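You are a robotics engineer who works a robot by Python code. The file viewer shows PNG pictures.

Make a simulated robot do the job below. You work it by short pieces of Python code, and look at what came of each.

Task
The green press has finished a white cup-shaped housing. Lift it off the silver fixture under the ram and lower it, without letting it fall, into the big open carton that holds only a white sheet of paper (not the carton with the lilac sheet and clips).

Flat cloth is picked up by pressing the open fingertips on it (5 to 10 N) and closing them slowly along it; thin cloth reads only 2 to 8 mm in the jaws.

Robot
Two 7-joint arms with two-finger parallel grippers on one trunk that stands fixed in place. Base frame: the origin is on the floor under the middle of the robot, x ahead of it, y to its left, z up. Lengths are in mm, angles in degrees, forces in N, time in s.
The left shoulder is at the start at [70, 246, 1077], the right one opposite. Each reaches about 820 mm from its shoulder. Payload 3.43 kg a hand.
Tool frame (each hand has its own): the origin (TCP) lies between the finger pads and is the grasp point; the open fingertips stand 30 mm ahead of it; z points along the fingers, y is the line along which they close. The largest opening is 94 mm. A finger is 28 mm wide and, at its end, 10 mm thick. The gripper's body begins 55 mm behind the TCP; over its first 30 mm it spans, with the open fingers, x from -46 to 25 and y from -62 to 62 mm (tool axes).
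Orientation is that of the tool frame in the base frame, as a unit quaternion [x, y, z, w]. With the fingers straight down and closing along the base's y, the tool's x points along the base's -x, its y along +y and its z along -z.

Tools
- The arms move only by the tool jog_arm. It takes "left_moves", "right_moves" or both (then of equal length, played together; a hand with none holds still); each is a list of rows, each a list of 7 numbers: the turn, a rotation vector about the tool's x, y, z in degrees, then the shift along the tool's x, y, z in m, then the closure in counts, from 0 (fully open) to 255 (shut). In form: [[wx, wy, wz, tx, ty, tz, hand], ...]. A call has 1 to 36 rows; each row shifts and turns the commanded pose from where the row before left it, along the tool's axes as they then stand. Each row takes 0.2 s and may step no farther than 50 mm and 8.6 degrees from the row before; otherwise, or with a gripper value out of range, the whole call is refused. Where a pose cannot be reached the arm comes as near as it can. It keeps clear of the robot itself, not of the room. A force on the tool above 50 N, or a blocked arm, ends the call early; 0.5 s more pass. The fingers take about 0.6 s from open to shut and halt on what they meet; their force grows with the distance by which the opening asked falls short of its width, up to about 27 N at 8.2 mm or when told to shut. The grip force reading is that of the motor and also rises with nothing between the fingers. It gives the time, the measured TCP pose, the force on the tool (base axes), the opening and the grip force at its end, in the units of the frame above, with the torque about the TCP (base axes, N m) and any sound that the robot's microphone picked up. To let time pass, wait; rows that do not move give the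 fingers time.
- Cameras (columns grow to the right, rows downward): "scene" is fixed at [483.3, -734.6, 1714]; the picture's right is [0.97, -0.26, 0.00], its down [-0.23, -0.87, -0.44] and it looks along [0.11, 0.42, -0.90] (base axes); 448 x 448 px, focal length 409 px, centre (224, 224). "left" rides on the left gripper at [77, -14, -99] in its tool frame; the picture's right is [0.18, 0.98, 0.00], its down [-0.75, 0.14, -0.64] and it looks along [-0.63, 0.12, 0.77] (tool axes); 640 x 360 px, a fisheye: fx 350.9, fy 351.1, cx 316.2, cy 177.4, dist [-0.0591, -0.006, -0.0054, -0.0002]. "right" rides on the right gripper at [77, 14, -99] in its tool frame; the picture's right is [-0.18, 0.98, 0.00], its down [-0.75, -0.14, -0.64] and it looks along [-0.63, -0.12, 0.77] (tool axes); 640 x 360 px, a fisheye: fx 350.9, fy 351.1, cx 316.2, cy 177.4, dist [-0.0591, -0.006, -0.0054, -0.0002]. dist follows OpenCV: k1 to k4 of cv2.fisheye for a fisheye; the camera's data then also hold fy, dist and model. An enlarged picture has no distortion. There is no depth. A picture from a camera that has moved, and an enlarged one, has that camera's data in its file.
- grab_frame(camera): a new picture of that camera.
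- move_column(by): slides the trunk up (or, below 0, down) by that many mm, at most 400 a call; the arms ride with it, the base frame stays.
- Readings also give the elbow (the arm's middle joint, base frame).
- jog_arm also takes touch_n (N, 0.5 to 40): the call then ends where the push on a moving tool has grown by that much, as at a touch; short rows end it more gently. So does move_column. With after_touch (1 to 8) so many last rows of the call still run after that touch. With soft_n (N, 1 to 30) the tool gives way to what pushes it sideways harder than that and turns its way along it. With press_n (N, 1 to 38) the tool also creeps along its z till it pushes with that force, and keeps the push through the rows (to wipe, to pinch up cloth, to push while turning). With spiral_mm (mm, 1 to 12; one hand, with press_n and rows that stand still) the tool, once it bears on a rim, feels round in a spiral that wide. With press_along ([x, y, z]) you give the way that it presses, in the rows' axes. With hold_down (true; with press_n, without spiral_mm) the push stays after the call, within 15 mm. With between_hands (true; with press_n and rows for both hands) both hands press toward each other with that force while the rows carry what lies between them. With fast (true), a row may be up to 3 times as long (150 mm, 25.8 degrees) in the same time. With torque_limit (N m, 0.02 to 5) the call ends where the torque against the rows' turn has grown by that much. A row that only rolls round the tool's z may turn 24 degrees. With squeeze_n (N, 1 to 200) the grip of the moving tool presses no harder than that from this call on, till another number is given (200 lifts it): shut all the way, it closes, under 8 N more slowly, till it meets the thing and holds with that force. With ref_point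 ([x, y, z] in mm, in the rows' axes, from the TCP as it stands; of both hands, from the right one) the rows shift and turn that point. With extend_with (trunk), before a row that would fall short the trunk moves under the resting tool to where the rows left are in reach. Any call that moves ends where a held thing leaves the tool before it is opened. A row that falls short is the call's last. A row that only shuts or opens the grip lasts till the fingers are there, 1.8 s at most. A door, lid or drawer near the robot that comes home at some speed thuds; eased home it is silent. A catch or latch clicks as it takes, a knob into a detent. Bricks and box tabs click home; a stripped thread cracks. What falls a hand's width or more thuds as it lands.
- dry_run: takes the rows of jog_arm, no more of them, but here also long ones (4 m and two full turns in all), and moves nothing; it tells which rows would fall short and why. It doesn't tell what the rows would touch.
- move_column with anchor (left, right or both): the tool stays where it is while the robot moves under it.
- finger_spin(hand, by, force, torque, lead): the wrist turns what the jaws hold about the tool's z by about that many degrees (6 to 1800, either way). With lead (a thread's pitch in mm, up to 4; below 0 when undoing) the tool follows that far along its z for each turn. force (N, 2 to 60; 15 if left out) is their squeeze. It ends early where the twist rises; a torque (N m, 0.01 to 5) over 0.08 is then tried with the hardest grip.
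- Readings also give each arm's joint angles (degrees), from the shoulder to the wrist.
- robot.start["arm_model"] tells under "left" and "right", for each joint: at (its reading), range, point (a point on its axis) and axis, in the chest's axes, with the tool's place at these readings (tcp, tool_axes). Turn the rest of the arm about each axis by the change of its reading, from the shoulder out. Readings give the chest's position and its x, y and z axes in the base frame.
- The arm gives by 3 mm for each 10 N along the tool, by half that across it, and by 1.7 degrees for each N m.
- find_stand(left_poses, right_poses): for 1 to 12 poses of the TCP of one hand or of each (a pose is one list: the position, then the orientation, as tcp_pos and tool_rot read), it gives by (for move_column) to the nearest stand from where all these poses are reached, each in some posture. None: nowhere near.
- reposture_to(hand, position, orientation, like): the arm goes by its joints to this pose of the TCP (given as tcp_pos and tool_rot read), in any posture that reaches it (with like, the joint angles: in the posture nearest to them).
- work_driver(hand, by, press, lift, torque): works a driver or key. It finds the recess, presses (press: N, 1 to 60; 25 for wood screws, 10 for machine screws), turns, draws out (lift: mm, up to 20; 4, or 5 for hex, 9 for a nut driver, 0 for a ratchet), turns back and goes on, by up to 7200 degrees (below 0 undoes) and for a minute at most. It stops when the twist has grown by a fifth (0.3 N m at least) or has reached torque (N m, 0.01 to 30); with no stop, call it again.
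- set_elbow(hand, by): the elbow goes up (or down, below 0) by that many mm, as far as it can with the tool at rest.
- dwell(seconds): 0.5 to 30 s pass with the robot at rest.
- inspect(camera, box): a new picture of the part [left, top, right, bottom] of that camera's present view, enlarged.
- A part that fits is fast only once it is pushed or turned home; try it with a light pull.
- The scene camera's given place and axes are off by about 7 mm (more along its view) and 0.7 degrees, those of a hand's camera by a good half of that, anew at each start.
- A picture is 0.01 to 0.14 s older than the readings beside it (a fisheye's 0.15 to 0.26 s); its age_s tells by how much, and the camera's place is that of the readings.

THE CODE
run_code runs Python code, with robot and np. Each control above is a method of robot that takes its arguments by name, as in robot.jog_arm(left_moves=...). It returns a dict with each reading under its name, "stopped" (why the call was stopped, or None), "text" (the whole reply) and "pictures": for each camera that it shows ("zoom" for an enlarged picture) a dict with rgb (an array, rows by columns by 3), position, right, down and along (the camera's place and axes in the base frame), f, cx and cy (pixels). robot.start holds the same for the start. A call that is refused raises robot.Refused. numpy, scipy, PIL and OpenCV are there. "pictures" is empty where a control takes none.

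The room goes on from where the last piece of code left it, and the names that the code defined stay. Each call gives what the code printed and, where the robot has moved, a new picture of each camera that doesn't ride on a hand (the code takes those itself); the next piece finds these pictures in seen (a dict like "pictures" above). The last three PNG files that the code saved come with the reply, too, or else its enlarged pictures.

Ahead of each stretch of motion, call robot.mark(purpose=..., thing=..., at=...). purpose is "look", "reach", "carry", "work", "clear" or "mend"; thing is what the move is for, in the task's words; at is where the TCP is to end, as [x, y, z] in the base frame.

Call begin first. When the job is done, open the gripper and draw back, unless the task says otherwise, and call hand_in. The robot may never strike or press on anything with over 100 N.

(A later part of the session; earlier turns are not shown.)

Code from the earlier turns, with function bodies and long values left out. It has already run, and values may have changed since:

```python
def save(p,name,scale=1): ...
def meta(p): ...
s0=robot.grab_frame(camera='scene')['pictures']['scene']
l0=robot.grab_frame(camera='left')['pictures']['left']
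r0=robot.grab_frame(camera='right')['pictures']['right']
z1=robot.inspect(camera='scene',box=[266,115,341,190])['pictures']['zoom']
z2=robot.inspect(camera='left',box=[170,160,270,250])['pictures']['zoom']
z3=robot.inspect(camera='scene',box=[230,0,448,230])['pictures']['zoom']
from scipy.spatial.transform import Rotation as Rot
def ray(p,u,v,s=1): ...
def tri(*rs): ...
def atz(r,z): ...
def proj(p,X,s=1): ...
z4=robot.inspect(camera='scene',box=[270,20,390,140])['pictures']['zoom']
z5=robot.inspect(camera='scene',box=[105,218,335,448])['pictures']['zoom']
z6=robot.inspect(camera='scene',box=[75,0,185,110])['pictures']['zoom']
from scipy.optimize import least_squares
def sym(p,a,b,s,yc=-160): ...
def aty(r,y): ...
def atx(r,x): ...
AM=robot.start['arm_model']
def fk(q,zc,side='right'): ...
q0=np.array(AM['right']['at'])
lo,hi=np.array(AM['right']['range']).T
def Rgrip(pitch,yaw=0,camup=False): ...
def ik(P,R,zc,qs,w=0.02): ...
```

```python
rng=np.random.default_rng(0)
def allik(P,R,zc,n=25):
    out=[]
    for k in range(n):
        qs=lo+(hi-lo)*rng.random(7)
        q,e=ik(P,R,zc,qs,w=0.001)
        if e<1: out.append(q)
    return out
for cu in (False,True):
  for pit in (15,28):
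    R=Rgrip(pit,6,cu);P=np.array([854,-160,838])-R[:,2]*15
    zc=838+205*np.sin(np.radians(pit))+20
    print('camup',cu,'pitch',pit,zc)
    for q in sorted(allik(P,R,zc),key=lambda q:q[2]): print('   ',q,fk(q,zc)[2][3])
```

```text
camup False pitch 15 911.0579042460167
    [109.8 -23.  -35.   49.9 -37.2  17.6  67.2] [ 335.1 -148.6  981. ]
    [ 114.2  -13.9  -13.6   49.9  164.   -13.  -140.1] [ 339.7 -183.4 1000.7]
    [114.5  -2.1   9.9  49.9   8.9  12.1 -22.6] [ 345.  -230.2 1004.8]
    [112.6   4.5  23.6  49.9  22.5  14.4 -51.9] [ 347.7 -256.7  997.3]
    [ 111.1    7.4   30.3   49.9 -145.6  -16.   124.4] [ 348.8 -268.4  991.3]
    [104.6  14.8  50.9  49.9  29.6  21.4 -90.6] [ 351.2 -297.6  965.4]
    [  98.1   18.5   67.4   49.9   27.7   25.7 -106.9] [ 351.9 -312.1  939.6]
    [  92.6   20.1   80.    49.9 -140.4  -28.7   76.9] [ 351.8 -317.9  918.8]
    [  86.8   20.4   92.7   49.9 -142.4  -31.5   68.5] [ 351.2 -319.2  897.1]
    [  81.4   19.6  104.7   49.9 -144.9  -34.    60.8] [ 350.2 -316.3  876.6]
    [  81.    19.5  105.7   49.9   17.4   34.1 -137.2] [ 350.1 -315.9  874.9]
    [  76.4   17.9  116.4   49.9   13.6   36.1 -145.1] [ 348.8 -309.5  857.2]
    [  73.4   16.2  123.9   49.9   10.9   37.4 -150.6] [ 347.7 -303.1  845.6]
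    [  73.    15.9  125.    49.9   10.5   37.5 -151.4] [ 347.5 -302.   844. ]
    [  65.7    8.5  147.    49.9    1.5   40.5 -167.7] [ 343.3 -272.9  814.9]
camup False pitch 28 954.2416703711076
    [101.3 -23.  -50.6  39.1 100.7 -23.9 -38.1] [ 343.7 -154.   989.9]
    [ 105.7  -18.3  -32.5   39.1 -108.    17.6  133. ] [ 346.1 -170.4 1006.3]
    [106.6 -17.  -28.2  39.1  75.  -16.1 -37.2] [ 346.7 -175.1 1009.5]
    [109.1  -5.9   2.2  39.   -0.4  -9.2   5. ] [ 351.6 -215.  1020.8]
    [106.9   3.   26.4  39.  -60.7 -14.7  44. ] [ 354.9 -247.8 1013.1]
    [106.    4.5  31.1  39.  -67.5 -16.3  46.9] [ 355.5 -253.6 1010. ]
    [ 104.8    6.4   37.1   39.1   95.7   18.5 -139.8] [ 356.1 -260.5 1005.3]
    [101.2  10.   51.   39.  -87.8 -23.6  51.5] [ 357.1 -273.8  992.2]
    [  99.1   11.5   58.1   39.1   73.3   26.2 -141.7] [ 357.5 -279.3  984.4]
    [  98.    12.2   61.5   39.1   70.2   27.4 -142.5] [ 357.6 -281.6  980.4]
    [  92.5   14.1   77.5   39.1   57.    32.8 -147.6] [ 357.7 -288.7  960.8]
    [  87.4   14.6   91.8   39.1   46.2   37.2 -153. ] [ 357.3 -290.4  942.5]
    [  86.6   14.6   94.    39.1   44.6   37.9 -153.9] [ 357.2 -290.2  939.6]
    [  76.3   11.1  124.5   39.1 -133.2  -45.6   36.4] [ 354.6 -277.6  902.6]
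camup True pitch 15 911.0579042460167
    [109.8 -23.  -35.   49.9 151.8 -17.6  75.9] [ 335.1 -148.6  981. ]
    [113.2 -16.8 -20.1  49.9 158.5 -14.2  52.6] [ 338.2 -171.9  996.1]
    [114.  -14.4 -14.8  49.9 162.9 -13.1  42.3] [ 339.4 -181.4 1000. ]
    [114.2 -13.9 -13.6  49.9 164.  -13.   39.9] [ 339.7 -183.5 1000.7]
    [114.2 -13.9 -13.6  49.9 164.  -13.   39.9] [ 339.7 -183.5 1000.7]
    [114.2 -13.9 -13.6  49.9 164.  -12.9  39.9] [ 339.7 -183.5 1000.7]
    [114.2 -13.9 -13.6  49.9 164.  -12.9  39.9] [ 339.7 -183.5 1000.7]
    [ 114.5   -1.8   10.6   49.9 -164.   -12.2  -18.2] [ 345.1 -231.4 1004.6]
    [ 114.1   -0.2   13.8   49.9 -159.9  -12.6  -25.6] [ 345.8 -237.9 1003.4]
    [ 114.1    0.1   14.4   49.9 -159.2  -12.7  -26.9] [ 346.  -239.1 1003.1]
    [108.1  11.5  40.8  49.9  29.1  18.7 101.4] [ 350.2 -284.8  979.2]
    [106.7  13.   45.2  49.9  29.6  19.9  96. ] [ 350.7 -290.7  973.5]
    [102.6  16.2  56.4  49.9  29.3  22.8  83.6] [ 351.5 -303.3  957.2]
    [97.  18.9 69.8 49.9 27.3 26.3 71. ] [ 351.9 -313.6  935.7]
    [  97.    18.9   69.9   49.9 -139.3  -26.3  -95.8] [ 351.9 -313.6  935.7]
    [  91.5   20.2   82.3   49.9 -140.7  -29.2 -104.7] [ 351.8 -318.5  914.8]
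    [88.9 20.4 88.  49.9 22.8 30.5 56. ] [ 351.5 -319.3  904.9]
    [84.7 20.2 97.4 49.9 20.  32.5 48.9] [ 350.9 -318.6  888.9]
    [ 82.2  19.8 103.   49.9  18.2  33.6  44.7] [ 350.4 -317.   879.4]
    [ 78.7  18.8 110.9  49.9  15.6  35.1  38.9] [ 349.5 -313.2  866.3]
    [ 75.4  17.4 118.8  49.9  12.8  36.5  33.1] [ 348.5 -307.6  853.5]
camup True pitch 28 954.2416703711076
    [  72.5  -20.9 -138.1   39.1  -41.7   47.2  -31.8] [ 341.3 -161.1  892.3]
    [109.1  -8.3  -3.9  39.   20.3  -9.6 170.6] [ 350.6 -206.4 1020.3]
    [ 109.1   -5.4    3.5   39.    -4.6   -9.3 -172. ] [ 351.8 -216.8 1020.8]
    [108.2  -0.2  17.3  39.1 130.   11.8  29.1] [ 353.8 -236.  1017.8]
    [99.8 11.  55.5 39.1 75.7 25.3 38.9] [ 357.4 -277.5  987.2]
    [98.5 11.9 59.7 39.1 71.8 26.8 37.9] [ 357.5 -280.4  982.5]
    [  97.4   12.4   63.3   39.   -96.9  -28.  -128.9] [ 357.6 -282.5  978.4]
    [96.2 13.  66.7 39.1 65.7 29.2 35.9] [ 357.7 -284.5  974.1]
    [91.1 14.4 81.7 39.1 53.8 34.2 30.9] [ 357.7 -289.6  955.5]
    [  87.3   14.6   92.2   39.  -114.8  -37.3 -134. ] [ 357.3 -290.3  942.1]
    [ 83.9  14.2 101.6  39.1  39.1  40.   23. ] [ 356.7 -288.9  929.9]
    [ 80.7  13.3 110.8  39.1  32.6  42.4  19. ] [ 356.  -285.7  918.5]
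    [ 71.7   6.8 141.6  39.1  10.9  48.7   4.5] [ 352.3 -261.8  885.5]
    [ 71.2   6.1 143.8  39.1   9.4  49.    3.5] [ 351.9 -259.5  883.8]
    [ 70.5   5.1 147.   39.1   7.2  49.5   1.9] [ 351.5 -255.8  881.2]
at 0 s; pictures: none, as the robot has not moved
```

```python
from scipy.spatial import cKDTree
from scipy.optimize import minimize
def quad(a,b,c,d,st=8):
    a,b,c,d=map(lambda v:np.array(v,float),(a,b,c,d))
    n=int(np.linalg.norm(b-a)/st)+2;m=int(np.linalg.norm(d-a)/st)+2
    u,v=np.meshgrid(np.linspace(0,1,n),np.linspace(0,1,m));u=u.reshape(-1,1);v=v.reshape(-1,1)
    return (1-v)*((1-u)*a+u*b)+v*((1-u)*d+u*c)
def box(x0,x1,y0,y1,z0,z1,st=8):
    c=lambda i,j,k:[(x0,x1)[i],(y0,y1)[j],(z0,z1)[k]]
    return np.vstack([quad(c(0,0,k),c(1,0,k),c(1,1,k),c(0,1,k),st) for k in(0,1)]+[quad(c(0,j,0),c(1,j,0),c(1,j,1),c(0,j,1),st) for j in(0,1)]+[quad(c(i,0,0),c(i,1,0),c(i,1,1),c(i,0,1),st) for i in(0,1)])
A,B,C,D=(282,-443),(718,-338),(794,-656),(357,-760)
W=[quad((*p,300),(*q,300),(*q,500),(*p,500)) for p,q in((A,B),(B,C),(C,D),(D,A))]
W+=[quad((*A,500),(*B,500),(697,-276,657),(272,-379,657)),quad((*B,500),(*C,500),(799,-646,661),(726,-341,661)),quad((*C,500),(*D,500),(365,-762,661),(790,-662,661)),quad((*D,500),(*A,500),(276,-450,661),(349,-753,661))]
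carton=np.vstack(W);cfloor=quad((*A,300),(*B,300),(*C,300),(*D,300))
bench=np.vstack([box(748,1000,-900,300,720,760,10),box(758,950,-258,-62,760,800,5),box(765,840,-330,-258,760,818,5),box(765,840,-60,12,760,818,5),box(823,889,-214,-106,800,810,4),box(780,1000,-305,-100,1058,1350,10)])
Tc=cKDTree(carton);Tb=cKDTree(bench);Tf=cKDTree(cfloor)
def spheres(q,zc,side='right'):
    P,R,pts,_=fk(q,zc,side);S=[];N=[]
    for t in np.linspace(0,1,8): S.append([*(pts[1]*(1-t)+pts[3]*t),58]);N.append('upper')
    for t in np.linspace(0,1,12): S.append([*(pts[3]*(1-t)+pts[5]*t),56-6*t]);N.append('fore')
    sy=14 if side=='right' else -14
    for n,v,r in [('wrist',(0,0,-190),55),('wrist',(0,0,-155),45),('wrist',(0,0,-125),38),('cam',(88,sy,-112),27),('body',(0,38,-75),32),('body',(0,-38,-75),32),('body',(0,0,-80),30),('body',(-30,0,-92),24),('fing',(0,50,-35),18),('fing',(0,-50,-35),18)]:
        S.append([*(P+R@np.array(v)),r]);N.append(n)
    return np.array(S),N
def clear(q,zc,T):
    S,N=spheres(q,zc);d=T.query(S[:,:3])[0]-S[:,3];i=d.argmin();return d[i],N[i],d
def best_place(pitch,camup,n=6):
    res=[]
    for k in range(n):
        yaw0=rng.uniform(-80,20);R=Rgrip(pitch,yaw0,camup);P0=np.array([480,-540,335.]);zc0=800
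        q,e=ik(P0,R,zc0,np.array([80,40,60,50,0,60,40.])+rng.normal(0,20,7))
        def cons(v):
            P,R,_,_=fk(v[:7],v[7]*5);return np.r_[P[2]-335,200*(R[2,2]+np.sin(np.radians(pitch))),200*R[2,1]]/10
        def ine(v):
            P=fk(v[:7],v[7]*5)[0]
            return np.r_[clear(v[:7],v[7]*5,Tc)[2]-v[8],Tc.query(P)[0]-50-v[8]]/10
        s=minimize(lambda v:-v[8]/10,np.r_[q,zc0/5,0],constraints=[{'type':'eq','fun':cons},{'type':'ineq','fun':ine}],bounds=[*zip(lo+5,hi-5),(84,250),(-100,200)],method='SLSQP',options={'maxiter':80,'eps':0.2})
        if np.abs(cons(s.x)).max()<.3: res.append((clear(s.x[:7],s.x[7]*5,Tc)[:2],s.x))
    res.sort(key=lambda r:-r[0][0])
    for c,v in res[:2]:
        P,R,pts,_=fk(v[:7],v[7]*5);print(pitch,camup,'clear',round(c[0]),c[1],'q',v[:7],'zc',round(v[7]*5),'P',P,'z',np.round(R[:,2]*100),'x',np.round(R[:,0]*100),'elbow',pts[3])
import time;t=time.time()
for pit in (30,45,60,75,89): best_place(pit,True,4)
print(time.time()-t)
```

```text
30 True clear -24 body q [ 29.3  87.5  95.4 116.1 -49.4  53.4 112.8] zc 718 P [ 429.2 -434.   335. ] z [ 85. -18. -50.] x [ 49. -10.  87.] elbow [  93. -534.  683.]
30 True clear -43 fore q [ 66.5  74.   54.   70.5 -69.7  31.3 166.4] zc 761 P [ 496.3 -631.   335. ] z [ 83. -25. -50.] x [ 48. -14.  87.] elbow [ 157.1 -517.8  704.7]
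45 True clear -40 fore q [57.3 77.  92.4 86.6 12.5 67.  82.5] zc 687 P [ 504.9 -612.2  335. ] z [ 35. -62. -71.] x [ 35. -62.  71.] elbow [ 149.7 -521.5  637.8]
45 True clear -40 fore q [ 40.9  77.1 103.1  84.3   8.8  58.3  88. ] zc 733 P [ 478.7 -624.4  335. ] z [ 38. -60. -71.] x [ 38. -60.  71.] elbow [ 136.  -521.7  667.6]
60 True clear 32 fore q [ 90.2  30.8 -10.3  60.9 128.7  32.9 105.8] zc 801 P [ 426.5 -629.4  335.1] z [-14. -48. -87.] x [-24. -83.  50.] elbow [ 315.8 -399.   772.7]
60 True clear -43 fore q [62.3 67.1 73.3 73.  35.7 49.3 85.4] zc 801 P [ 481.4 -584.3  335. ] z [ 25. -43. -87.] x [ 43. -75.  50.] elbow [ 188.8 -501.7  729.2]
75 True clear 42 fore q [ 96.7  30.8 -11.   68.  155.9  30.   86.2] zc 799 P [ 435.7 -572.6  335.2] z [ -9. -24. -97.] x [-34. -90.  26.] elbow [ 317.3 -399.4  798.4]
75 True clear 42 fore q [ 94.4  30.8 -10.9  64.5 158.6  32.   84.6] zc 802 P [ 438.6 -579.4  334.9] z [-10. -24. -97.] x [-37. -89.  26.] elbow [ 317.2 -399.2  792.3]
89 True clear 45 body q [ 95.8  35.6   2.2  62.7 159.   38.8 -27.2] zc 797 P [ 484.8 -509.1  335. ] z [  -2.    0. -100.] x [ 99. -15.  -2.] elbow [ 307.7 -413.8  791.5]
89 True clear 45 fore q [101.2  35.5  -0.6  67.9 159.   35.5  10. ] zc 778 P [ 487.7 -508.5  335. ] z [   1.   -1. -100.] x [ 72. -69.   2.] elbow [ 306.7 -414.4  794.3]
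80.83104872703552
at 0 s; pictures: none, as the robot has not moved
```

```python
H=np.array([853.,-159.5,843.]);PIT=18;YAW=13
Rg=Rgrip(PIT,YAW,True)
Pg=H-18*Rg[:,2]
hdir=np.array([np.cos(np.radians(YAW)),np.sin(np.radians(YAW)),0])
Ppre=Pg-105*Rg[:,2]
ZC=966.3
qL=np.array(AM['left']['at'])
def selfgap(q,zc):
    a,_=spheres(q,zc);b,_=spheres(qL,zc,'left')
    return (np.linalg.norm(a[:,None,:3]-b[None,:,:3],axis=2)-a[:,None,3]-b[None,:,3]).min()
for q3 in (30,50,70):
    qg,e=ik(Pg,Rg,ZC,np.array([105,15,q3,40,40,20,80.]));qp,e2=ik(Ppre,Rg,ZC,np.array([105,30,q3,70,30,40,80.]))
    print('grasp',qg,round(e,1),clear(qg,ZC,Tb)[:2],selfgap(qg,ZC),'pre',qp,round(e2,1),selfgap(qp,ZC),fk(qp,ZC)[2][3])
qp,_=ik(Ppre,Rg,ZC,np.array([105,30,50,70,30,40,80.]))
for t in np.linspace(0,1,11):
    q=q0*(1-t)+qp*t;P,R,pts,_=fk(q,ZC);print(round(t,1),P,np.round(R[:,2]*100),round(clear(q,ZC,Tb)[0]),round(clear(q,ZC,Tc)[0]),round(selfgap(q,ZC)))
print(Pg,Ppre)
# placing
for yaw in (13,-10,-35):
  Rp=Rgrip(PIT+90,yaw,True)
  def cons(v):
    P,R,_,_=fk(v[:7],v[7]*5);return np.r_[P[2]-339,200*Rot.from_matrix(R@Rp.T).as_rotvec()]/10
  def ine(v): return (clear(v[:7],v[7]*5,Tc)[2]-v[8])/10
  q,e=ik(np.array([440,-540,339.]),Rp,790,np.array([95,35,5,65,145,55,0.]))
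  s=minimize(lambda v:-v[8]/10,np.r_[q,790/5,0],constraints=[{'type':'eq','fun':cons},{'type':'ineq','fun':ine}],bounds=[*zip(lo+8,hi-8),(84,250),(-100,200)],method='SLSQP',options={'maxiter':60,'eps':0.2})
  v=s.x;P,R,pts,_=fk(v[:7],v[7]*5);print(yaw,clear(v[:7],v[7]*5,Tc)[:2],v[:7],v[7]*5,P,pts[3],pts[5])
```

```text
grasp [99.4 16.8 53.1 47.8 30.6 11.  87.8] 0.0 (np.float64(27.035736184128893), 'body') 104.12149204732728 pre [112.4  38.6  54.1  87.1  13.   29.1  90.4] 0.0 93.62434045497398 [ 299.6 -407.8 1042.3]
grasp [98.2 17.6 56.4 47.8 33.2 11.9 81.7] 0.0 (np.float64(27.031006430017882), 'body') 106.5219627670308 pre [108.5  40.5  59.8  87.1  14.9  30.5  83.4] 0.0 93.62712214770696 [ 299.1 -414.7 1027.6]
grasp [96.4 18.6 61.  47.8 35.7 13.1 74.3] 0.0 (np.float64(27.026580319785502), 'body') 109.15331588364066 pre [103.8  42.3  66.7  87.1  16.6  32.1  75.9] 0.0 93.6294245109024 [ 298.4 -420.9 1010.3]
0.0 [ 326.8 -432.1  934.6] [   0.    0. -100.] 416 293 294
0.1 [ 377.5 -451.1  928. ] [  9. -16. -98.] 379 281 274
0.2 [ 431.2 -462.2  925. ] [ 19. -31. -93.] 338 271 247
0.3 [ 486.4 -463.8  924.7] [ 32. -41. -85.] 299 265 219
0.4 [ 541.2 -454.6  926. ] [ 46. -47. -76.] 250 262 192
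0.5 [ 593.6 -433.7  927.5] [ 60. -47. -65.] 199 259 168
0.6 [ 641.2 -401.1  927.5] [ 73. -42. -54.] 148 255 143
0.7 [ 681.6 -357.7  924.2] [ 84. -32. -44.] 118 249 122
0.8 [ 712.6 -305.3  916.1] [ 92. -17. -36.] 117 236 106
0.9 [ 732.1 -246.8  901.9] [ 95.   2. -32.] 91 227 97
1.0 [ 739.  -185.8  881. ] [ 93.  21. -31.] 71 213 94
[ 836.3 -163.4  848.6] [ 739.  -185.8  881. ]
13 (np.float64(42.05923387042936), 'fore') [ 92.9  33.8  -1.5  59.7 147.4  54.5 -47.2] 802.203047496149 [ 425.1 -535.6  339.1] [ 311.1 -408.   785. ] [ 482.3 -522.4  519.8]
-10 (np.float64(41.5055303624405), 'fore') [ 89.   33.7  -0.1  56.6 156.   57.8 -32.7] 818.9658794751613 [ 421.2 -513.3  339. ] [ 310.1 -406.9  785.4] [ 479.1 -523.5  519.7]
-35 (np.float64(39.68742645671758), 'fore') [ 93.9  35.5   3.5  57.  155.8  63.8 -11.7] 783.7691190491445 [ 455.5 -486.4  339. ] [ 308.  -412.9  770.7] [ 503.6 -520.   519.7]
at 0 s; pictures: none, as the robot has not moved
```

```python
def show(r):
    print(r['text'])
def pose(r): return np.array(r['right_tcp_pos'],float),Rot.from_quat(r['right_tool_rot']).as_matrix()
robot.mark(purpose='reach',thing='white cup-shaped housing',at=[round(float(v)) for v in Ppre])
r=robot.move_column(by=-110);show(r)
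if r['stopped'] is None:
    r=robot.reposture_to(hand='right',position=[float(v) for v in Ppre],orientation=[float(v) for v in Rot.from_matrix(Rg).as_quat()],like=[float(v) for v in qp]);show(r)
r1=robot.grab_frame(camera='right')['pictures']['right'];save(r1,'r1.png',2)
z7=robot.inspect(camera='scene',box=[215,90,345,220])['pictures']['zoom'];save(z7,'z7.png',2.5)
```

```text
t: 1.8
left_tcp_pos: [517.7, -57.8, 1012.1]
left_tool_rot: [0.0, 1.0, 0.0, 0.0]
left_force: [-0.7, 0.3, -0.1]
left_wrist_torque: [0.0, 0.01, -0.03]
left_finger_gap: 94.2
left_finger_force: 0.1
left_joint angles: [141.5, -14.2, 41.6, 51.2, 20.1, -110.5, 76.7]
left_elbow: [257.1, 153.8, 1169.1]
right_tcp_pos: [327.8, -432.7, 934.5]
right_tool_rot: [0.0, 1.0, 0.001, 0.001]
right_force: [0.5, 0.1, 1.0]
right_wrist_torque: [-0.03, -0.02, 0.03]
right_finger_gap: 93.9
right_finger_force: 0.0
right_joint angles: [116.2, 99.3, 95.1, 122.3, 29.8, 164.1, 132.1]
right_elbow: [54.6, -536.2, 964.3]
trunk travel left (down, up): [-547.0, 293.0]
chest position: [1.4, -0.2, 967.8]
chest axes: [[1.0, 0.0, -0.0004], [0.0, 1.0, 0.0004], [0.0004, -0.0004, 1.0]]
t: 5.1
left_tcp_pos: [518.1, -56.3, 1010.8]
left_tool_rot: [0.0, 1.0, 0.0, -0.001]
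left_force: [0.4, 0.8, 0.7]
left_wrist_torque: [-0.06, 0.01, -0.01]
left_finger_gap: 94.2
left_finger_force: 0.1
left_joint angles: [141.4, -14.2, 41.5, 51.4, 20.0, -110.2, 76.6]
left_elbow: [257.1, 153.8, 1169.1]
right_tcp_pos: [739.0, -186.4, 879.8]
right_tool_rot: [0.804, 0.091, 0.583, -0.068]
right_force: [-0.4, -0.5, 0.1]
right_wrist_torque: [0.0, 0.01, -0.04]
right_finger_gap: 93.9
right_finger_force: 0.0
right_joint angles: [107.1, 41.0, 61.7, 87.0, 15.3, 30.9, 81.5]
right_elbow: [295.8, -415.7, 1022.8]
trunk travel left (down, up): [-547.0, 293.0]
chest position: [-1.0, -0.4, 967.6]
chest axes: [[1.0, 0.0, -0.0001], [0.0, 1.0, 0.0002], [0.0001, -0.0002, 1.0]]
at 5 s; pictures: scene, r1.png, z7.png
```

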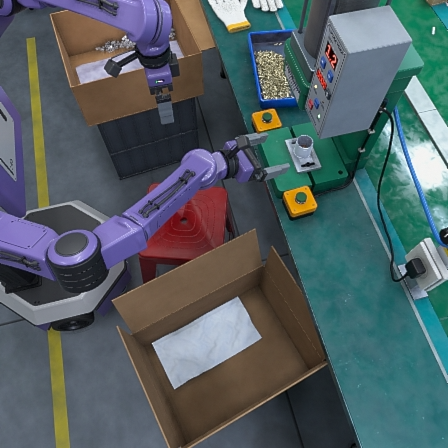

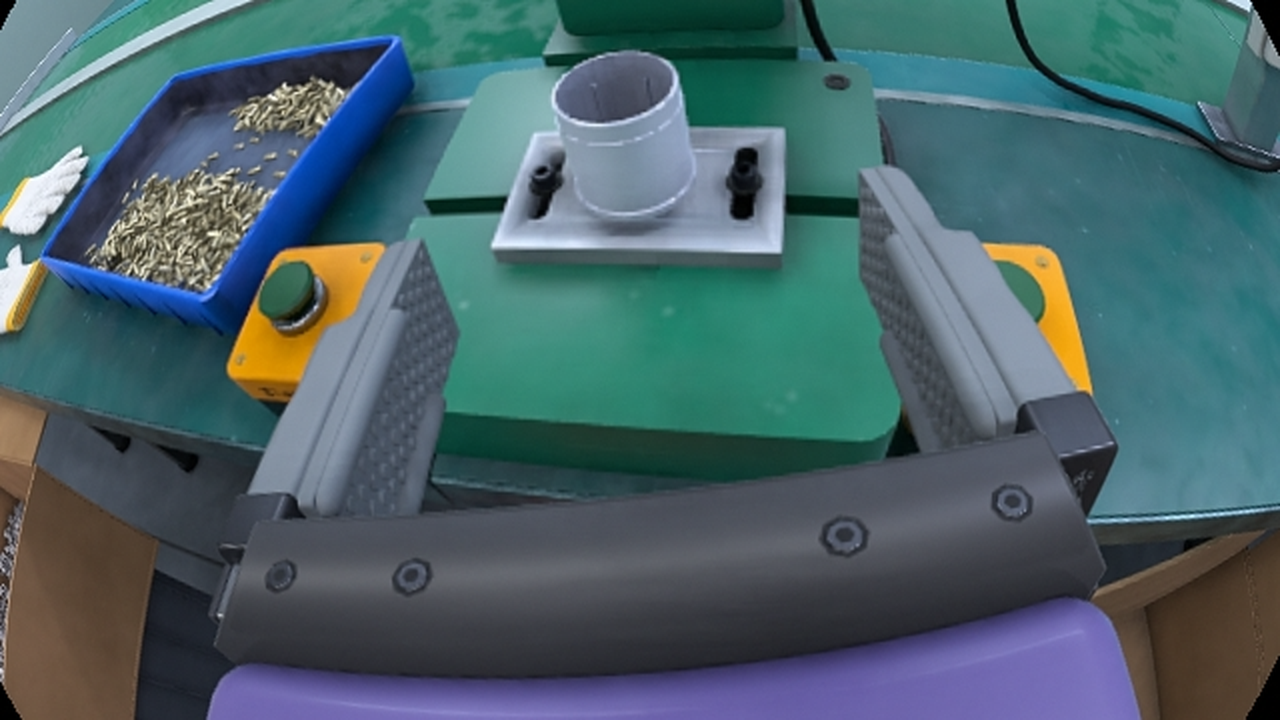

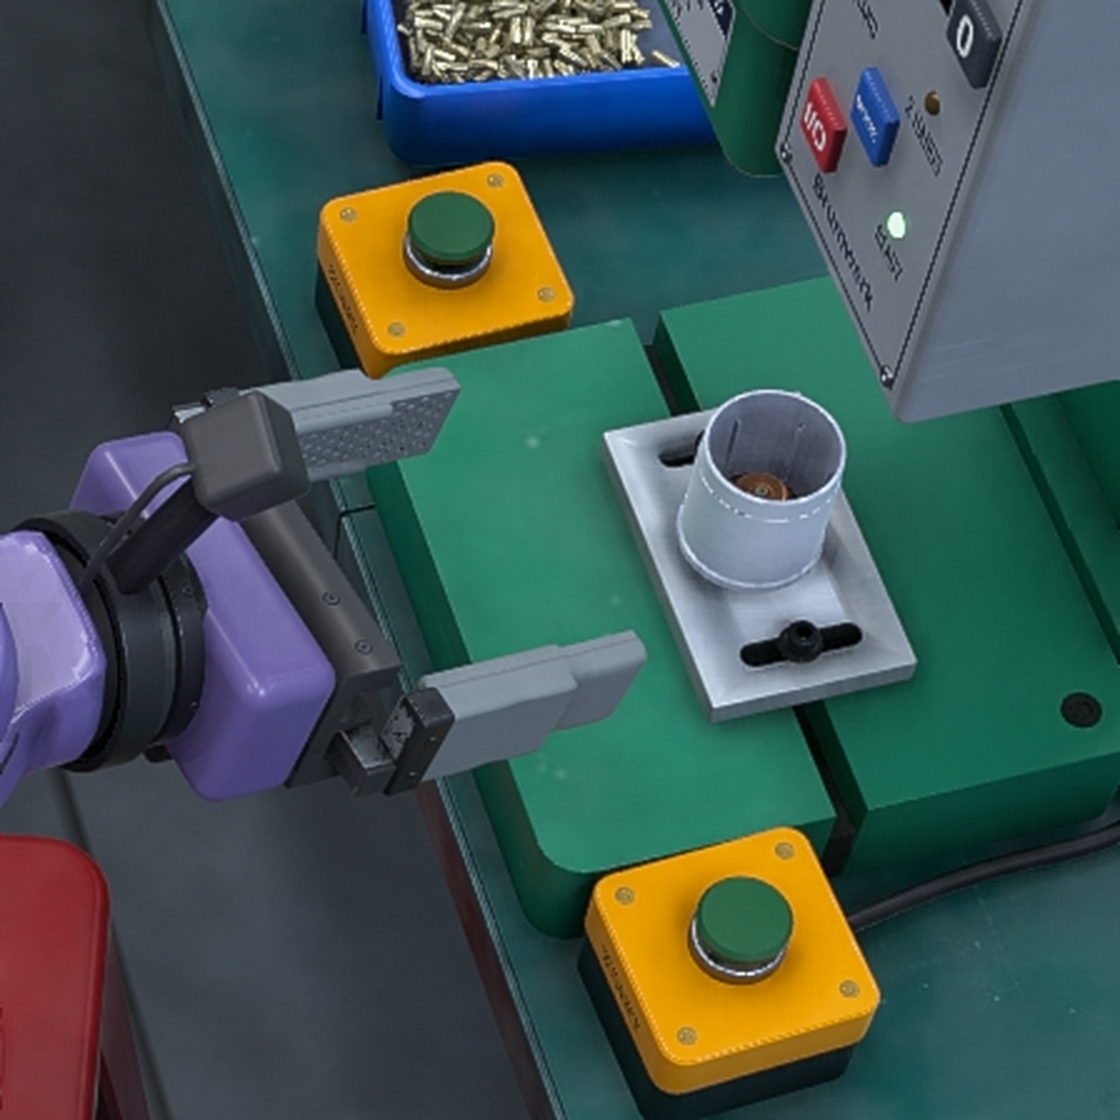

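```python
z8=robot.inspect(camera='right',box=[235,10,405,150])['pictures']['zoom'];save(z8,'z8.png',2);print(meta(z8))
Pc,Rc=pose(r)
for sy in (1,-1):
  for sx in (1,-1):
    X=Pc+Rc@np.array([sx*12,sy*47,30]);print(sx,sy,'scene',proj(z7,X,2.5),'hand',proj(r1,X,2))
for n,X in [('x-y+',[823.7,-107,809.5]),('x-y-',[823.7,-213.2,809]),('x+y-',[888.4,-213.4,809.9]),('x+y+',[889,-107.5,809.8]),('rim',[852.6,-159.4,858.8])]:
    print(n,proj(z8,X,2))
```

```text
{'position': array([ 672.7, -216.6,  984.5]), 'right': array([ 0.2, -1. , -0.2]), 'down': array([-0.9, -0.1, -0.5]), 'along': array([ 0.5,  0.2, -0.8]), 'f': 1166.5, 'cx': 304.7, 'cy': 681.2, 'age_s': 0.21}
1 1 scene [632.3 627.8] hand [843.8 169.7]
-1 1 scene [599.  682.9] hand [846.4 264.1]
1 -1 scene [462.8 390.8] hand [415.9 240.2]
-1 -1 scene [433.7 448.3] hand [449.9 324.1]
x-y+ [133.6 947.8]
x-y- [1163.4  961.9]
x+y- [1194.4  498.2]
x+y+ [282.2 527.6]
rim [570.7 334.9]
at 5 s; pictures: z8.png
```

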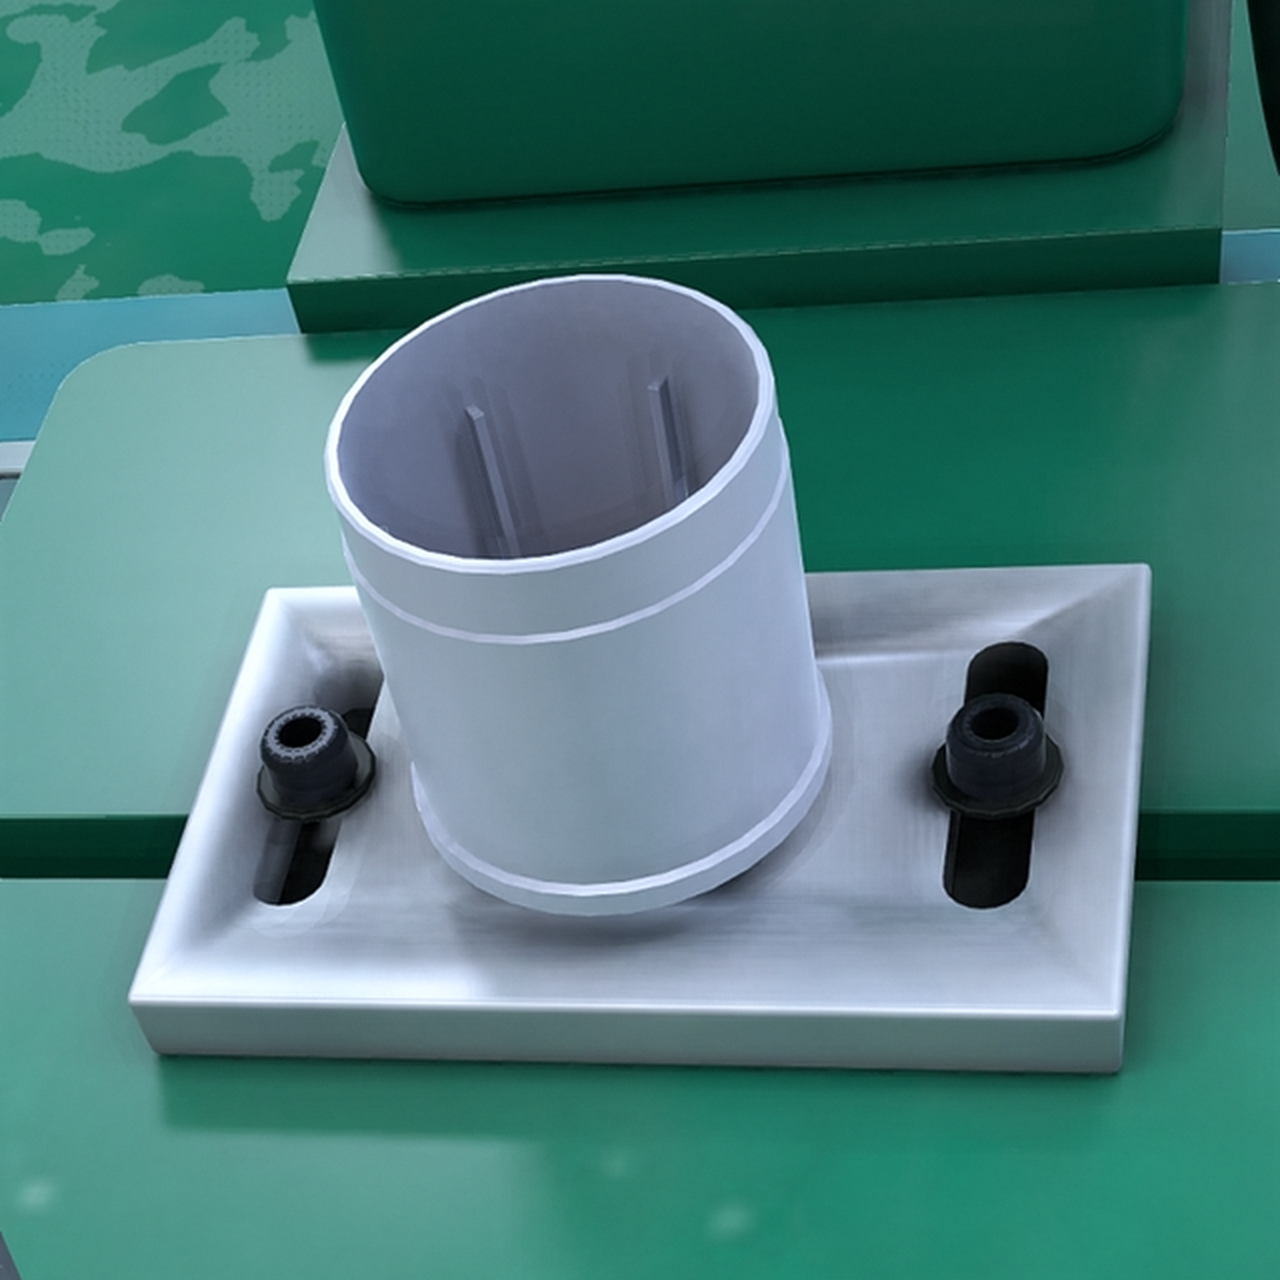

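```python
np.set_printoptions(precision=2,suppress=True)
def adj(p,d):
    Rcam=np.c_[p['right'],p['down'],p['along']]
    Rn=Rcam@Rot.from_rotvec(np.radians(d[3:6])).as_matrix()
    q=dict(p);q['position']=np.array(p['position'])+Rcam@d[:3];q['right'],q['down'],q['along']=Rn.T;return q
pics={'z1':(z1,'S',2),'z2':(z2,'L',2),'z8':(z8,'R',2),'r1':(r1,'R',2),'r0':(r0,'R',2),'l0':(l0,'L',2),'z7':(z7,'S',2.5),'z5':(z5,'S',2.5),'s0':(s0,'S',2.5),'z6':(z6,'S',2.5)}
obs={'c1':{'z1':(229,302),'z2':(1069,448),'z8':(130,1000)},'c2':{'z1':(383,682),'z2':(290,341),'z8':(1121,1015)},
'c3':{'z1':(661,618),'z2':(314,674),'z8':(1149,565)},'c4':{'z1':(499,245),'z2':(1039,767),'z8':(267,590)},
'sc1':{'z1':(505,573),'z2':(390,565),'z8':(993,722)},'sc2':{'z2':(940,636),'z8':(299,730)},
'sp1':{'z1':(128,314),'z2':(1151,307),'z8':(38,1194)},'sp2':{'z1':(234,585),'z2':(584,227),'z8':(730,1220)},
'bolt':{'z7':(1081,709),'z2':(186,822),'r1':(837,81)},
'btn':{'z7':(451,226),'l0':(614,377),'r1':(287,288)},
'foldB':{'z5':(775,230),'r0':(778,291)},'flap1':{'z5':(732,53),'r0':(867,356),'l0':(361,139)},'flap2':{'z5':(814,136),'r0':(803,393),'l0':(297,165)},
'paper':{'z5':(763,583),'r0':(622,198),'l0':(297,20)},'stool':{'z5':(385,13),'r0':(963,90)},'floorB':{'z5':(750,333),'r0':(746,211)}}
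names=list(obs);X0=[tri(*[ray(pics[k][0],*uv,pics[k][2]) for k,uv in obs[n].items()])[0] for n in names]
PL,RL=np.array(robot.start['left_tcp_pos']),Rot.from_quat(robot.start['left_tool_rot']).as_matrix()
def cams(v): return {k:adj(p,v[{'S':0,'L':6,'R':12}[c]:][:6]) for k,(p,c,s) in pics.items()}
def res(v):
    cm=cams(v);o=[v[0:3]/[4,4,7],v[3:6]/.4,v[6:9]/2.5,v[9:12]/.25,v[12:15]/2.5,v[15:18]/.25]
    X=v[22:].reshape(-1,3)
    for n,x in zip(names,X):
        for k,uv in obs[n].items(): o.append((proj(cm[k],x,pics[k][2])-uv)/(3 if k in('z2','z8') else 2))
    sx,sz,y1,y2=v[18:22]
    for y,uv in((y1,(843,536)),(y2,(1011,502)),(-y1,(411,577)),(-y2,(280,576))): o.append((proj(cm['r1'],Pc+Rc@[sx,y,sz],2)-uv)/8)
    for y,uv in((y1,(862,601)),(y2,(999,597)),(-y1,(396,555)),(-y2,(220,516))): o.append((proj(cm['l0'],PL+RL@[sx,y,sz],2)-uv)/8)
    for y,uv in((y1,(331,598)),(y2,(364,647))): o.append((proj(cm['z7'],Pc+Rc@[sx,y,sz],2.5)-uv)/2.5)
    o.append((X[:4,2]-X[:4,2].mean())/.3)
    return np.concatenate(o)
s=least_squares(res,np.r_[np.zeros(18),18,-60,24,45,np.ravel(X0)],loss='soft_l1');v=s.x
print(s.cost,v[:18].reshape(3,6),v[18:22])
for n,x in zip(names,v[22:].reshape(-1,3)): print(n,x)
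CAL=v[:18].copy();cm=cams(v)
print(np.round(res(v),1))
for sy in (1,-1):
  for sx in (1,-1):
    X=Pc+Rc@np.array([sx*12,sy*47,30]);print(sx,sy,'scene',proj(cm['z7'],X,2.5),'hand',proj(cm['r1'],X,2))
# rim circle fit
rim={'z8':[(326,465),(400,320),(600,274),(740,315),(776,385),(720,490),(500,574),(380,545)],'z1':[(366,315),(455,242),(564,330),(475,402)],'z2':[(446,785),(575,691),(771,822),(640,911)]}
def rr(c):
    o=[]
    for k,L in rim.items():
        for uv in L: o.append(np.linalg.norm(atz(ray(cm[k],*uv,2),c[2])[:2]-c[:2])-c[3])
    return o
s2=least_squares(rr,[853,-160,858,21]);print('rim',s2.x,np.round(s2.fun,1))
```

```text
9.746985619854332 [[ 0.85 -0.18 -1.99  0.04  0.03 -0.19]
 [ 4.89 -1.43  2.66  0.23  0.15 -0.07]
 [-3.11 -1.84 -2.22  0.13  0.36  0.09]] [ 25.89 -64.58  21.6   39.41]
c1 [ 827.16 -100.48  801.11]
c2 [ 827.19 -208.03  801.04]
c3 [ 893.09 -207.86  801.17]
c4 [ 893.28 -100.48  801.13]
sc1 [ 859.45 -193.12  809.82]
sc2 [ 858.67 -115.6   810.55]
sp1 [806.77 -91.74 792.09]
sp2 [ 806.62 -169.8   792.14]
bolt [ 940.04 -232.26  792.71]
btn [801.81 -14.08 809.61]
foldB [ 723.07 -333.99  491.34]
flap1 [ 700.97 -271.42  646.5 ]
flap2 [ 730.25 -337.55  653.62]
paper [ 678.3  -514.45  280.78]
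stool [511.99 -91.72 446.33]
floorB [ 718.45 -344.06  302.43]
[ 0.2 -0.  -0.3  0.1  0.1 -0.5  2.  -0.6  1.1  0.9  0.6 -0.3 -1.2 -0.7
 -0.9  0.5  1.4  0.4 -0.1 -0.1  0.1 -0.1  0.2 -0.1 -0.2 -0.1 -0.6  0.
 -0.3 -0.2  0.3 -0.1  0.1 -0.3  0.   0.1 -0.1 -0.7  0.3 -0.4  0.9 -0.1
 -0.4  0.6  0.3  0.2 -0.  -0.3 -0.   0.3 -0.   0.2  0.2  0.2 -0.1 -0.
 -0.2  0.   0.1 -0.  -0.1 -0.2 -0.1 -0.   0.1 -0.3  0.1  0.1  0.6  0.5
  0.1  0.3  0.2  1.8 -0.3  0.3 -0.   0.4  0.7  0.2 -0.2 -0.  -0.2 -0.1
  0.   0.4 -0.1  0.1  0.2 -0.2 -0.1  0.4  0.  -0.3 -1.2 -0.2  0.2  0.1
 -0.  -0.1 -0.2 -0.  -0.1  0.4  0.7  0.2 -0.1 -0.  -0.1 -0.1 -0.2  0.3
 -0.3  0.4 -0.1 -0.1  0.  -0.   0.1  0.1  0.2  0.1  0.2  0.   0.1 -0.
 -0.  -0.3  0.2  0.1]
1 1 scene [628.09 634.09] hand [850.47 182.71]
-1 1 scene [594.74 688.88] hand [851.89 274.85]
1 -1 scene [459.88 396.98] hand [426.99 251.07]
-1 -1 scene [430.7  454.19] hand [460.  333.8]
rim [ 856.39 -153.15  851.87   21.65] [-0.4  1.9 -0.6 -0.2  0.1  0.1  0.3 -0.2 -0.2 -0.7 -0.1  0.4 -0.3  0.1
 -0.  -0.2]
at 5 s; pictures: none, as the robot has not moved
```

```python
def rows_from(P0,R0,poses,hands):
    out=[];P,R=P0,R0
    for (Pn,Rn),h in zip(poses,hands):
        out.append([*map(float,np.degrees(Rot.from_matrix(R.T@Rn).as_rotvec())),*map(float,R.T@(Pn-P)/1000),float(h)]);P,R=Pn,Rn
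    return out
def ease(n): t=np.arange(1,n+1)/n;return 0.5-0.5*np.cos(np.pi*t)
H=np.array([856.4,-153.2,835.]);Pg=H-18*Rg[:,2];print(Pg)
e=ease(8)
rows=rows_from(Pc,Rc,[(Pc+(Pg-Pc)*t,Rg) for t in e],np.round(np.linspace(8,60,8)))
d=robot.dry_run(right_moves=rows);print(d['text'])
```

```text
[ 839.72 -157.05  840.56]
every row is in reach
at 5 s; pictures: scene
```

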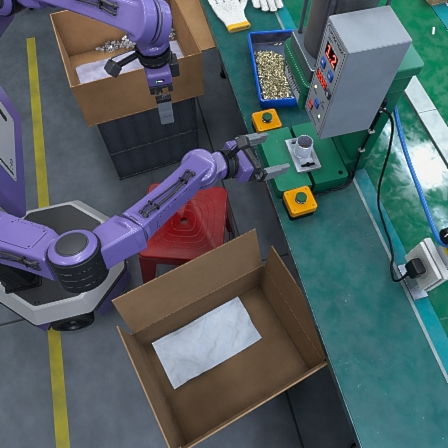

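```python
robot.mark(purpose='reach',thing='white cup-shaped housing',at=[round(float(v)) for v in Pg])
r=robot.jog_arm(right_moves=rows);show(r)
r2=robot.grab_frame(camera='right')['pictures']['right'];save(r2,'r2.png',2)
z9=robot.inspect(camera='scene',box=[255,105,340,190])['pictures']['zoom'];save(z9,'z9.png',2.5)
P2,R2=pose(r)
r2c=adj(r2,CAL[12:18])
print('pred rim centre',proj(r2c,[856.4,-153.2,851.9],2))
```

```text
t: 7.4
left_tcp_pos: [518.1, -56.2, 1010.7]
left_tool_rot: [0.0, 1.0, 0.0, -0.001]
left_force: [0.2, 0.1, 0.4]
left_wrist_torque: [0.0, 0.01, -0.01]
left_finger_gap: 94.2
left_finger_force: 0.1
left_joint angles: [141.4, -14.2, 41.5, 51.4, 20.0, -110.2, 76.6]
left_elbow: [257.1, 153.8, 1169.1]
right_tcp_pos: [840.6, -156.7, 842.9]
right_tool_rot: [0.803, 0.091, 0.585, -0.067]
right_force: [-0.3, -0.1, -0.3]
right_wrist_torque: [0.01, 0.05, 0.01]
right_finger_gap: 72.3
right_finger_force: 0.1
right_joint angles: [96.3, 15.8, 57.4, 44.8, 33.5, 11.3, 81.0]
right_elbow: [352.5, -300.5, 987.1]
right joints allow a turn about the tool's z of: [170.0, -360.0]
trunk travel left (down, up): [-547.0, 293.0]
chest position: [-0.9, -0.3, 967.5]
chest axes: [[1.0, 0.0, -0.0002], [0.0, 1.0, 0.0001], [0.0002, -0.0001, 1.0]]
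pred rim centre [635.09 248.52]
at 7 s; pictures: scene, r2.png, z9.png
```

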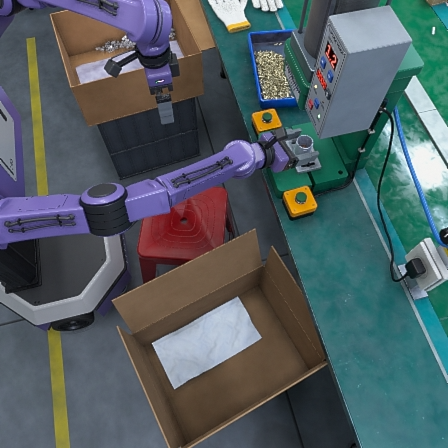

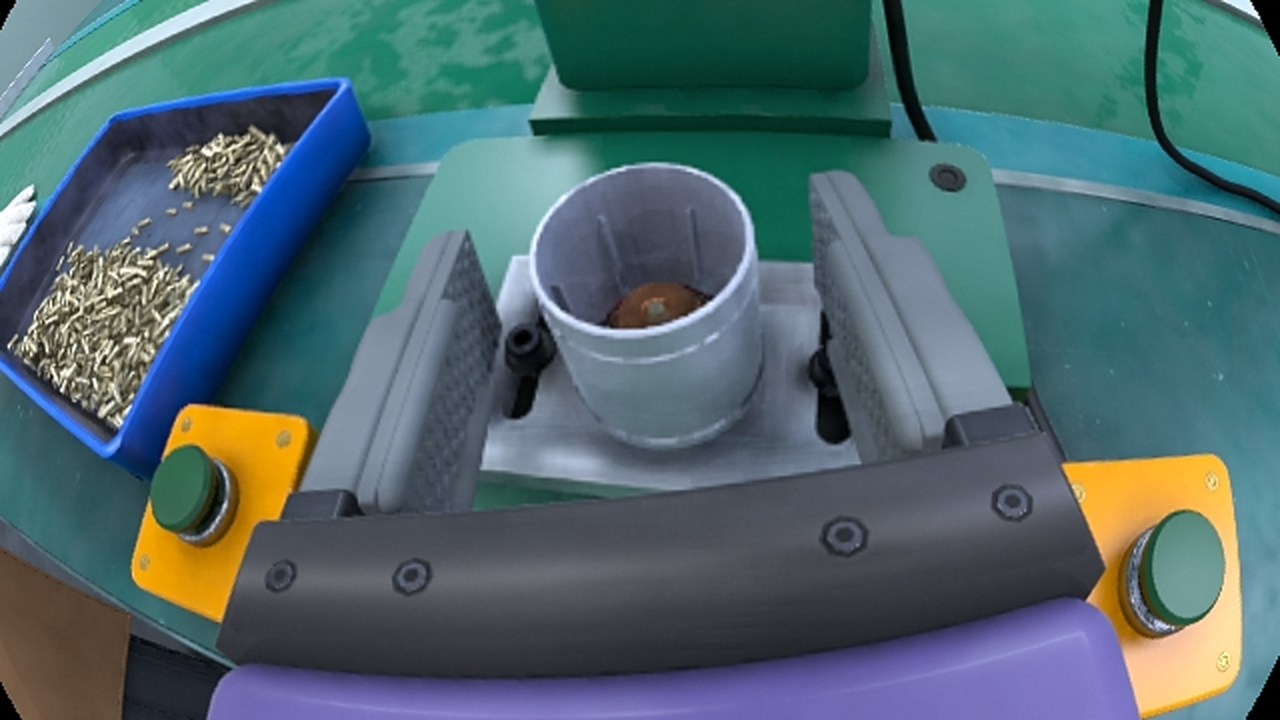

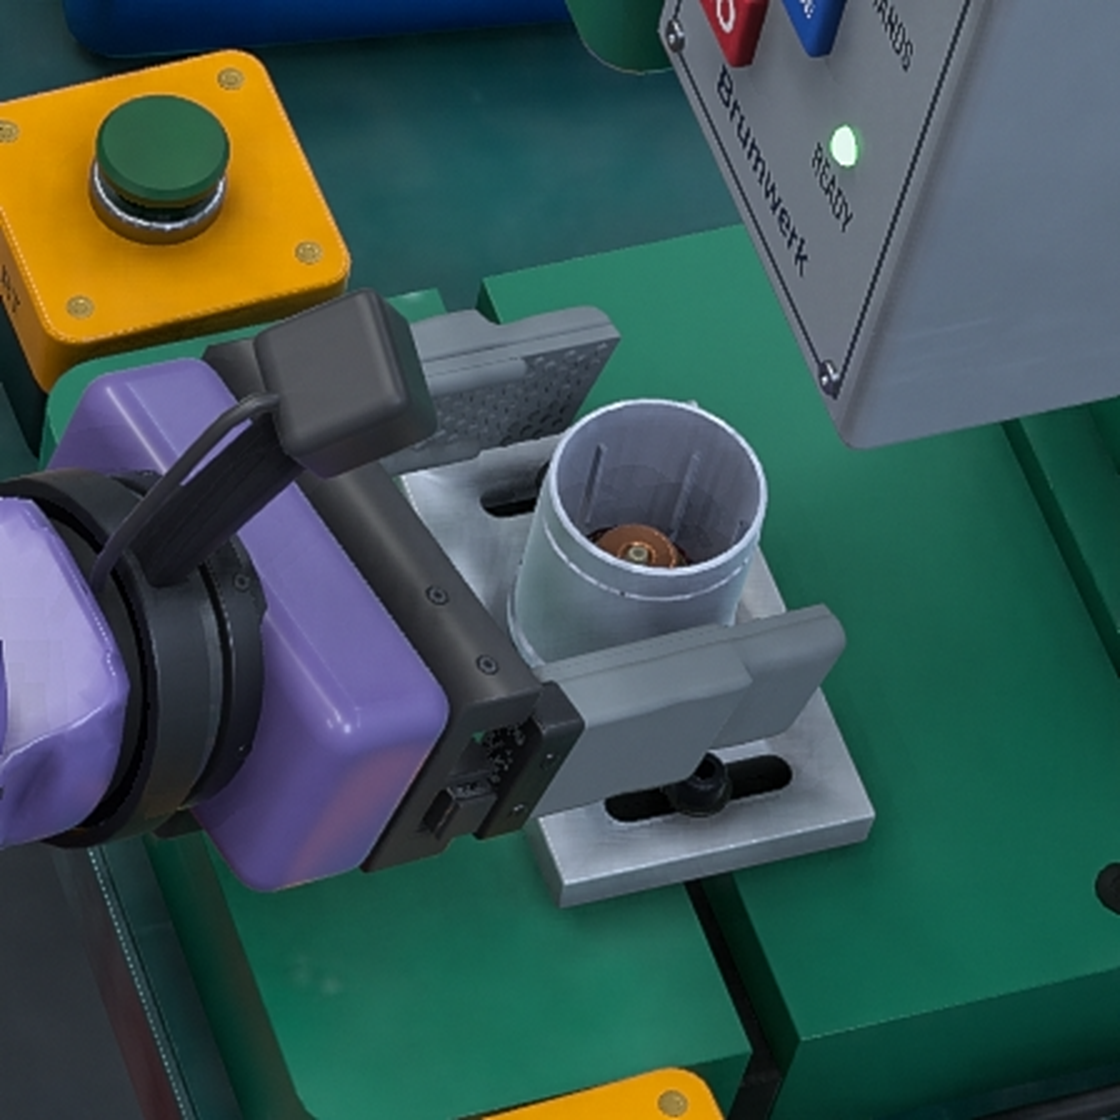

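```python
robot.mark(purpose='reach',thing='white cup-shaped housing',at=[round(float(v)) for v in P2])
r=robot.jog_arm(right_moves=[[0,0,0,0,0,0,255]],squeeze_n=16);show(r)
P3,R3=pose(r)
if r['stopped'] is None and 36<r['right_finger_gap']<48 and np.linalg.norm(r['right_force'])<8:
    Pl=P3+[0,0,32]
    robot.mark(purpose='carry',thing='white cup-shaped housing',at=[round(float(v)) for v in Pl])
    r=robot.jog_arm(right_moves=rows_from(P3,R3,[(P3+np.array([0,0,h]),R3) for h in(2,6,13,21,28,32)],[255]*6));show(r)
r3=robot.grab_frame(camera='right')['pictures']['right'];save(r3,'r3.png',2)
z10=robot.inspect(camera='scene',box=[255,105,340,190])['pictures']['zoom'];save(z10,'z10.png',2.5)
```

```text
t: 8.8
left_tcp_pos: [518.1, -56.2, 1010.7]
left_tool_rot: [0.0, 1.0, 0.0, -0.001]
left_force: [0.3, 0.2, -0.2]
left_mean force: [0.16, 0.25, 0.12]
left_wrist_torque: [0.03, 0.03, -0.03]
left_finger_gap: 94.2
left_finger_force: 0.1
left_joint angles: [141.4, -14.2, 41.5, 51.4, 20.0, -110.2, 76.6]
left_elbow: [257.1, 153.8, 1169.1]
right_tcp_pos: [841.0, -157.3, 842.6]
right_tool_rot: [0.803, 0.093, 0.585, -0.066]
right_force: [-0.3, 0.4, 0.0]
right_mean force: [-0.13, 0.4, -0.01]
right_wrist_torque: [-0.02, 0.0, -0.02]
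right_finger_gap: 43.0
right_finger_force: 15.5
right_joint angles: [96.6, 15.3, 56.4, 44.4, 34.8, 10.9, 80.7]
right_elbow: [353.2, -296.7, 985.4]
right joints allow a turn about the tool's z of: [170.0, -360.0]
trunk travel left (down, up): [-547.0, 293.0]
chest position: [-0.9, -0.3, 967.6]
chest axes: [[1.0, 0.0, -0.0002], [0.0, 1.0, 0.0001], [0.0002, -0.0001, 1.0]]
t: 10.4
left_tcp_pos: [518.1, -56.2, 1010.7]
left_tool_rot: [0.0, 1.0, 0.0, -0.001]
left_force: [0.4, 0.6, -0.3]
left_wrist_torque: [-0.02, 0.0, -0.04]
left_finger_gap: 94.2
left_finger_force: 0.0
left_joint angles: [141.4, -14.2, 41.5, 51.4, 20.0, -110.2, 76.6]
left_elbow: [257.1, 153.8, 1169.1]
right_tcp_pos: [839.4, -156.7, 874.8]
right_tool_rot: [0.804, 0.093, 0.584, -0.066]
right_force: [-0.2, 0.4, -0.7]
right_wrist_torque: [0.01, 0.01, -0.02]
right_finger_gap: 43.1
right_finger_force: 15.2
right_joint angles: [102.5, 14.9, 50.1, 46.9, 44.0, 10.3, 78.6]
right_elbow: [354.9, -300.3, 1012.9]
right joints allow a turn about the tool's z of: [170.0, -340.0]
trunk travel left (down, up): [-547.0, 293.0]
chest position: [-1.0, -0.3, 967.5]
chest axes: [[1.0, 0.0, -0.0001], [0.0, 1.0, 0.0001], [0.0001, -0.0001, 1.0]]
at 10 s; pictures: scene, r3.png, z10.png
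```

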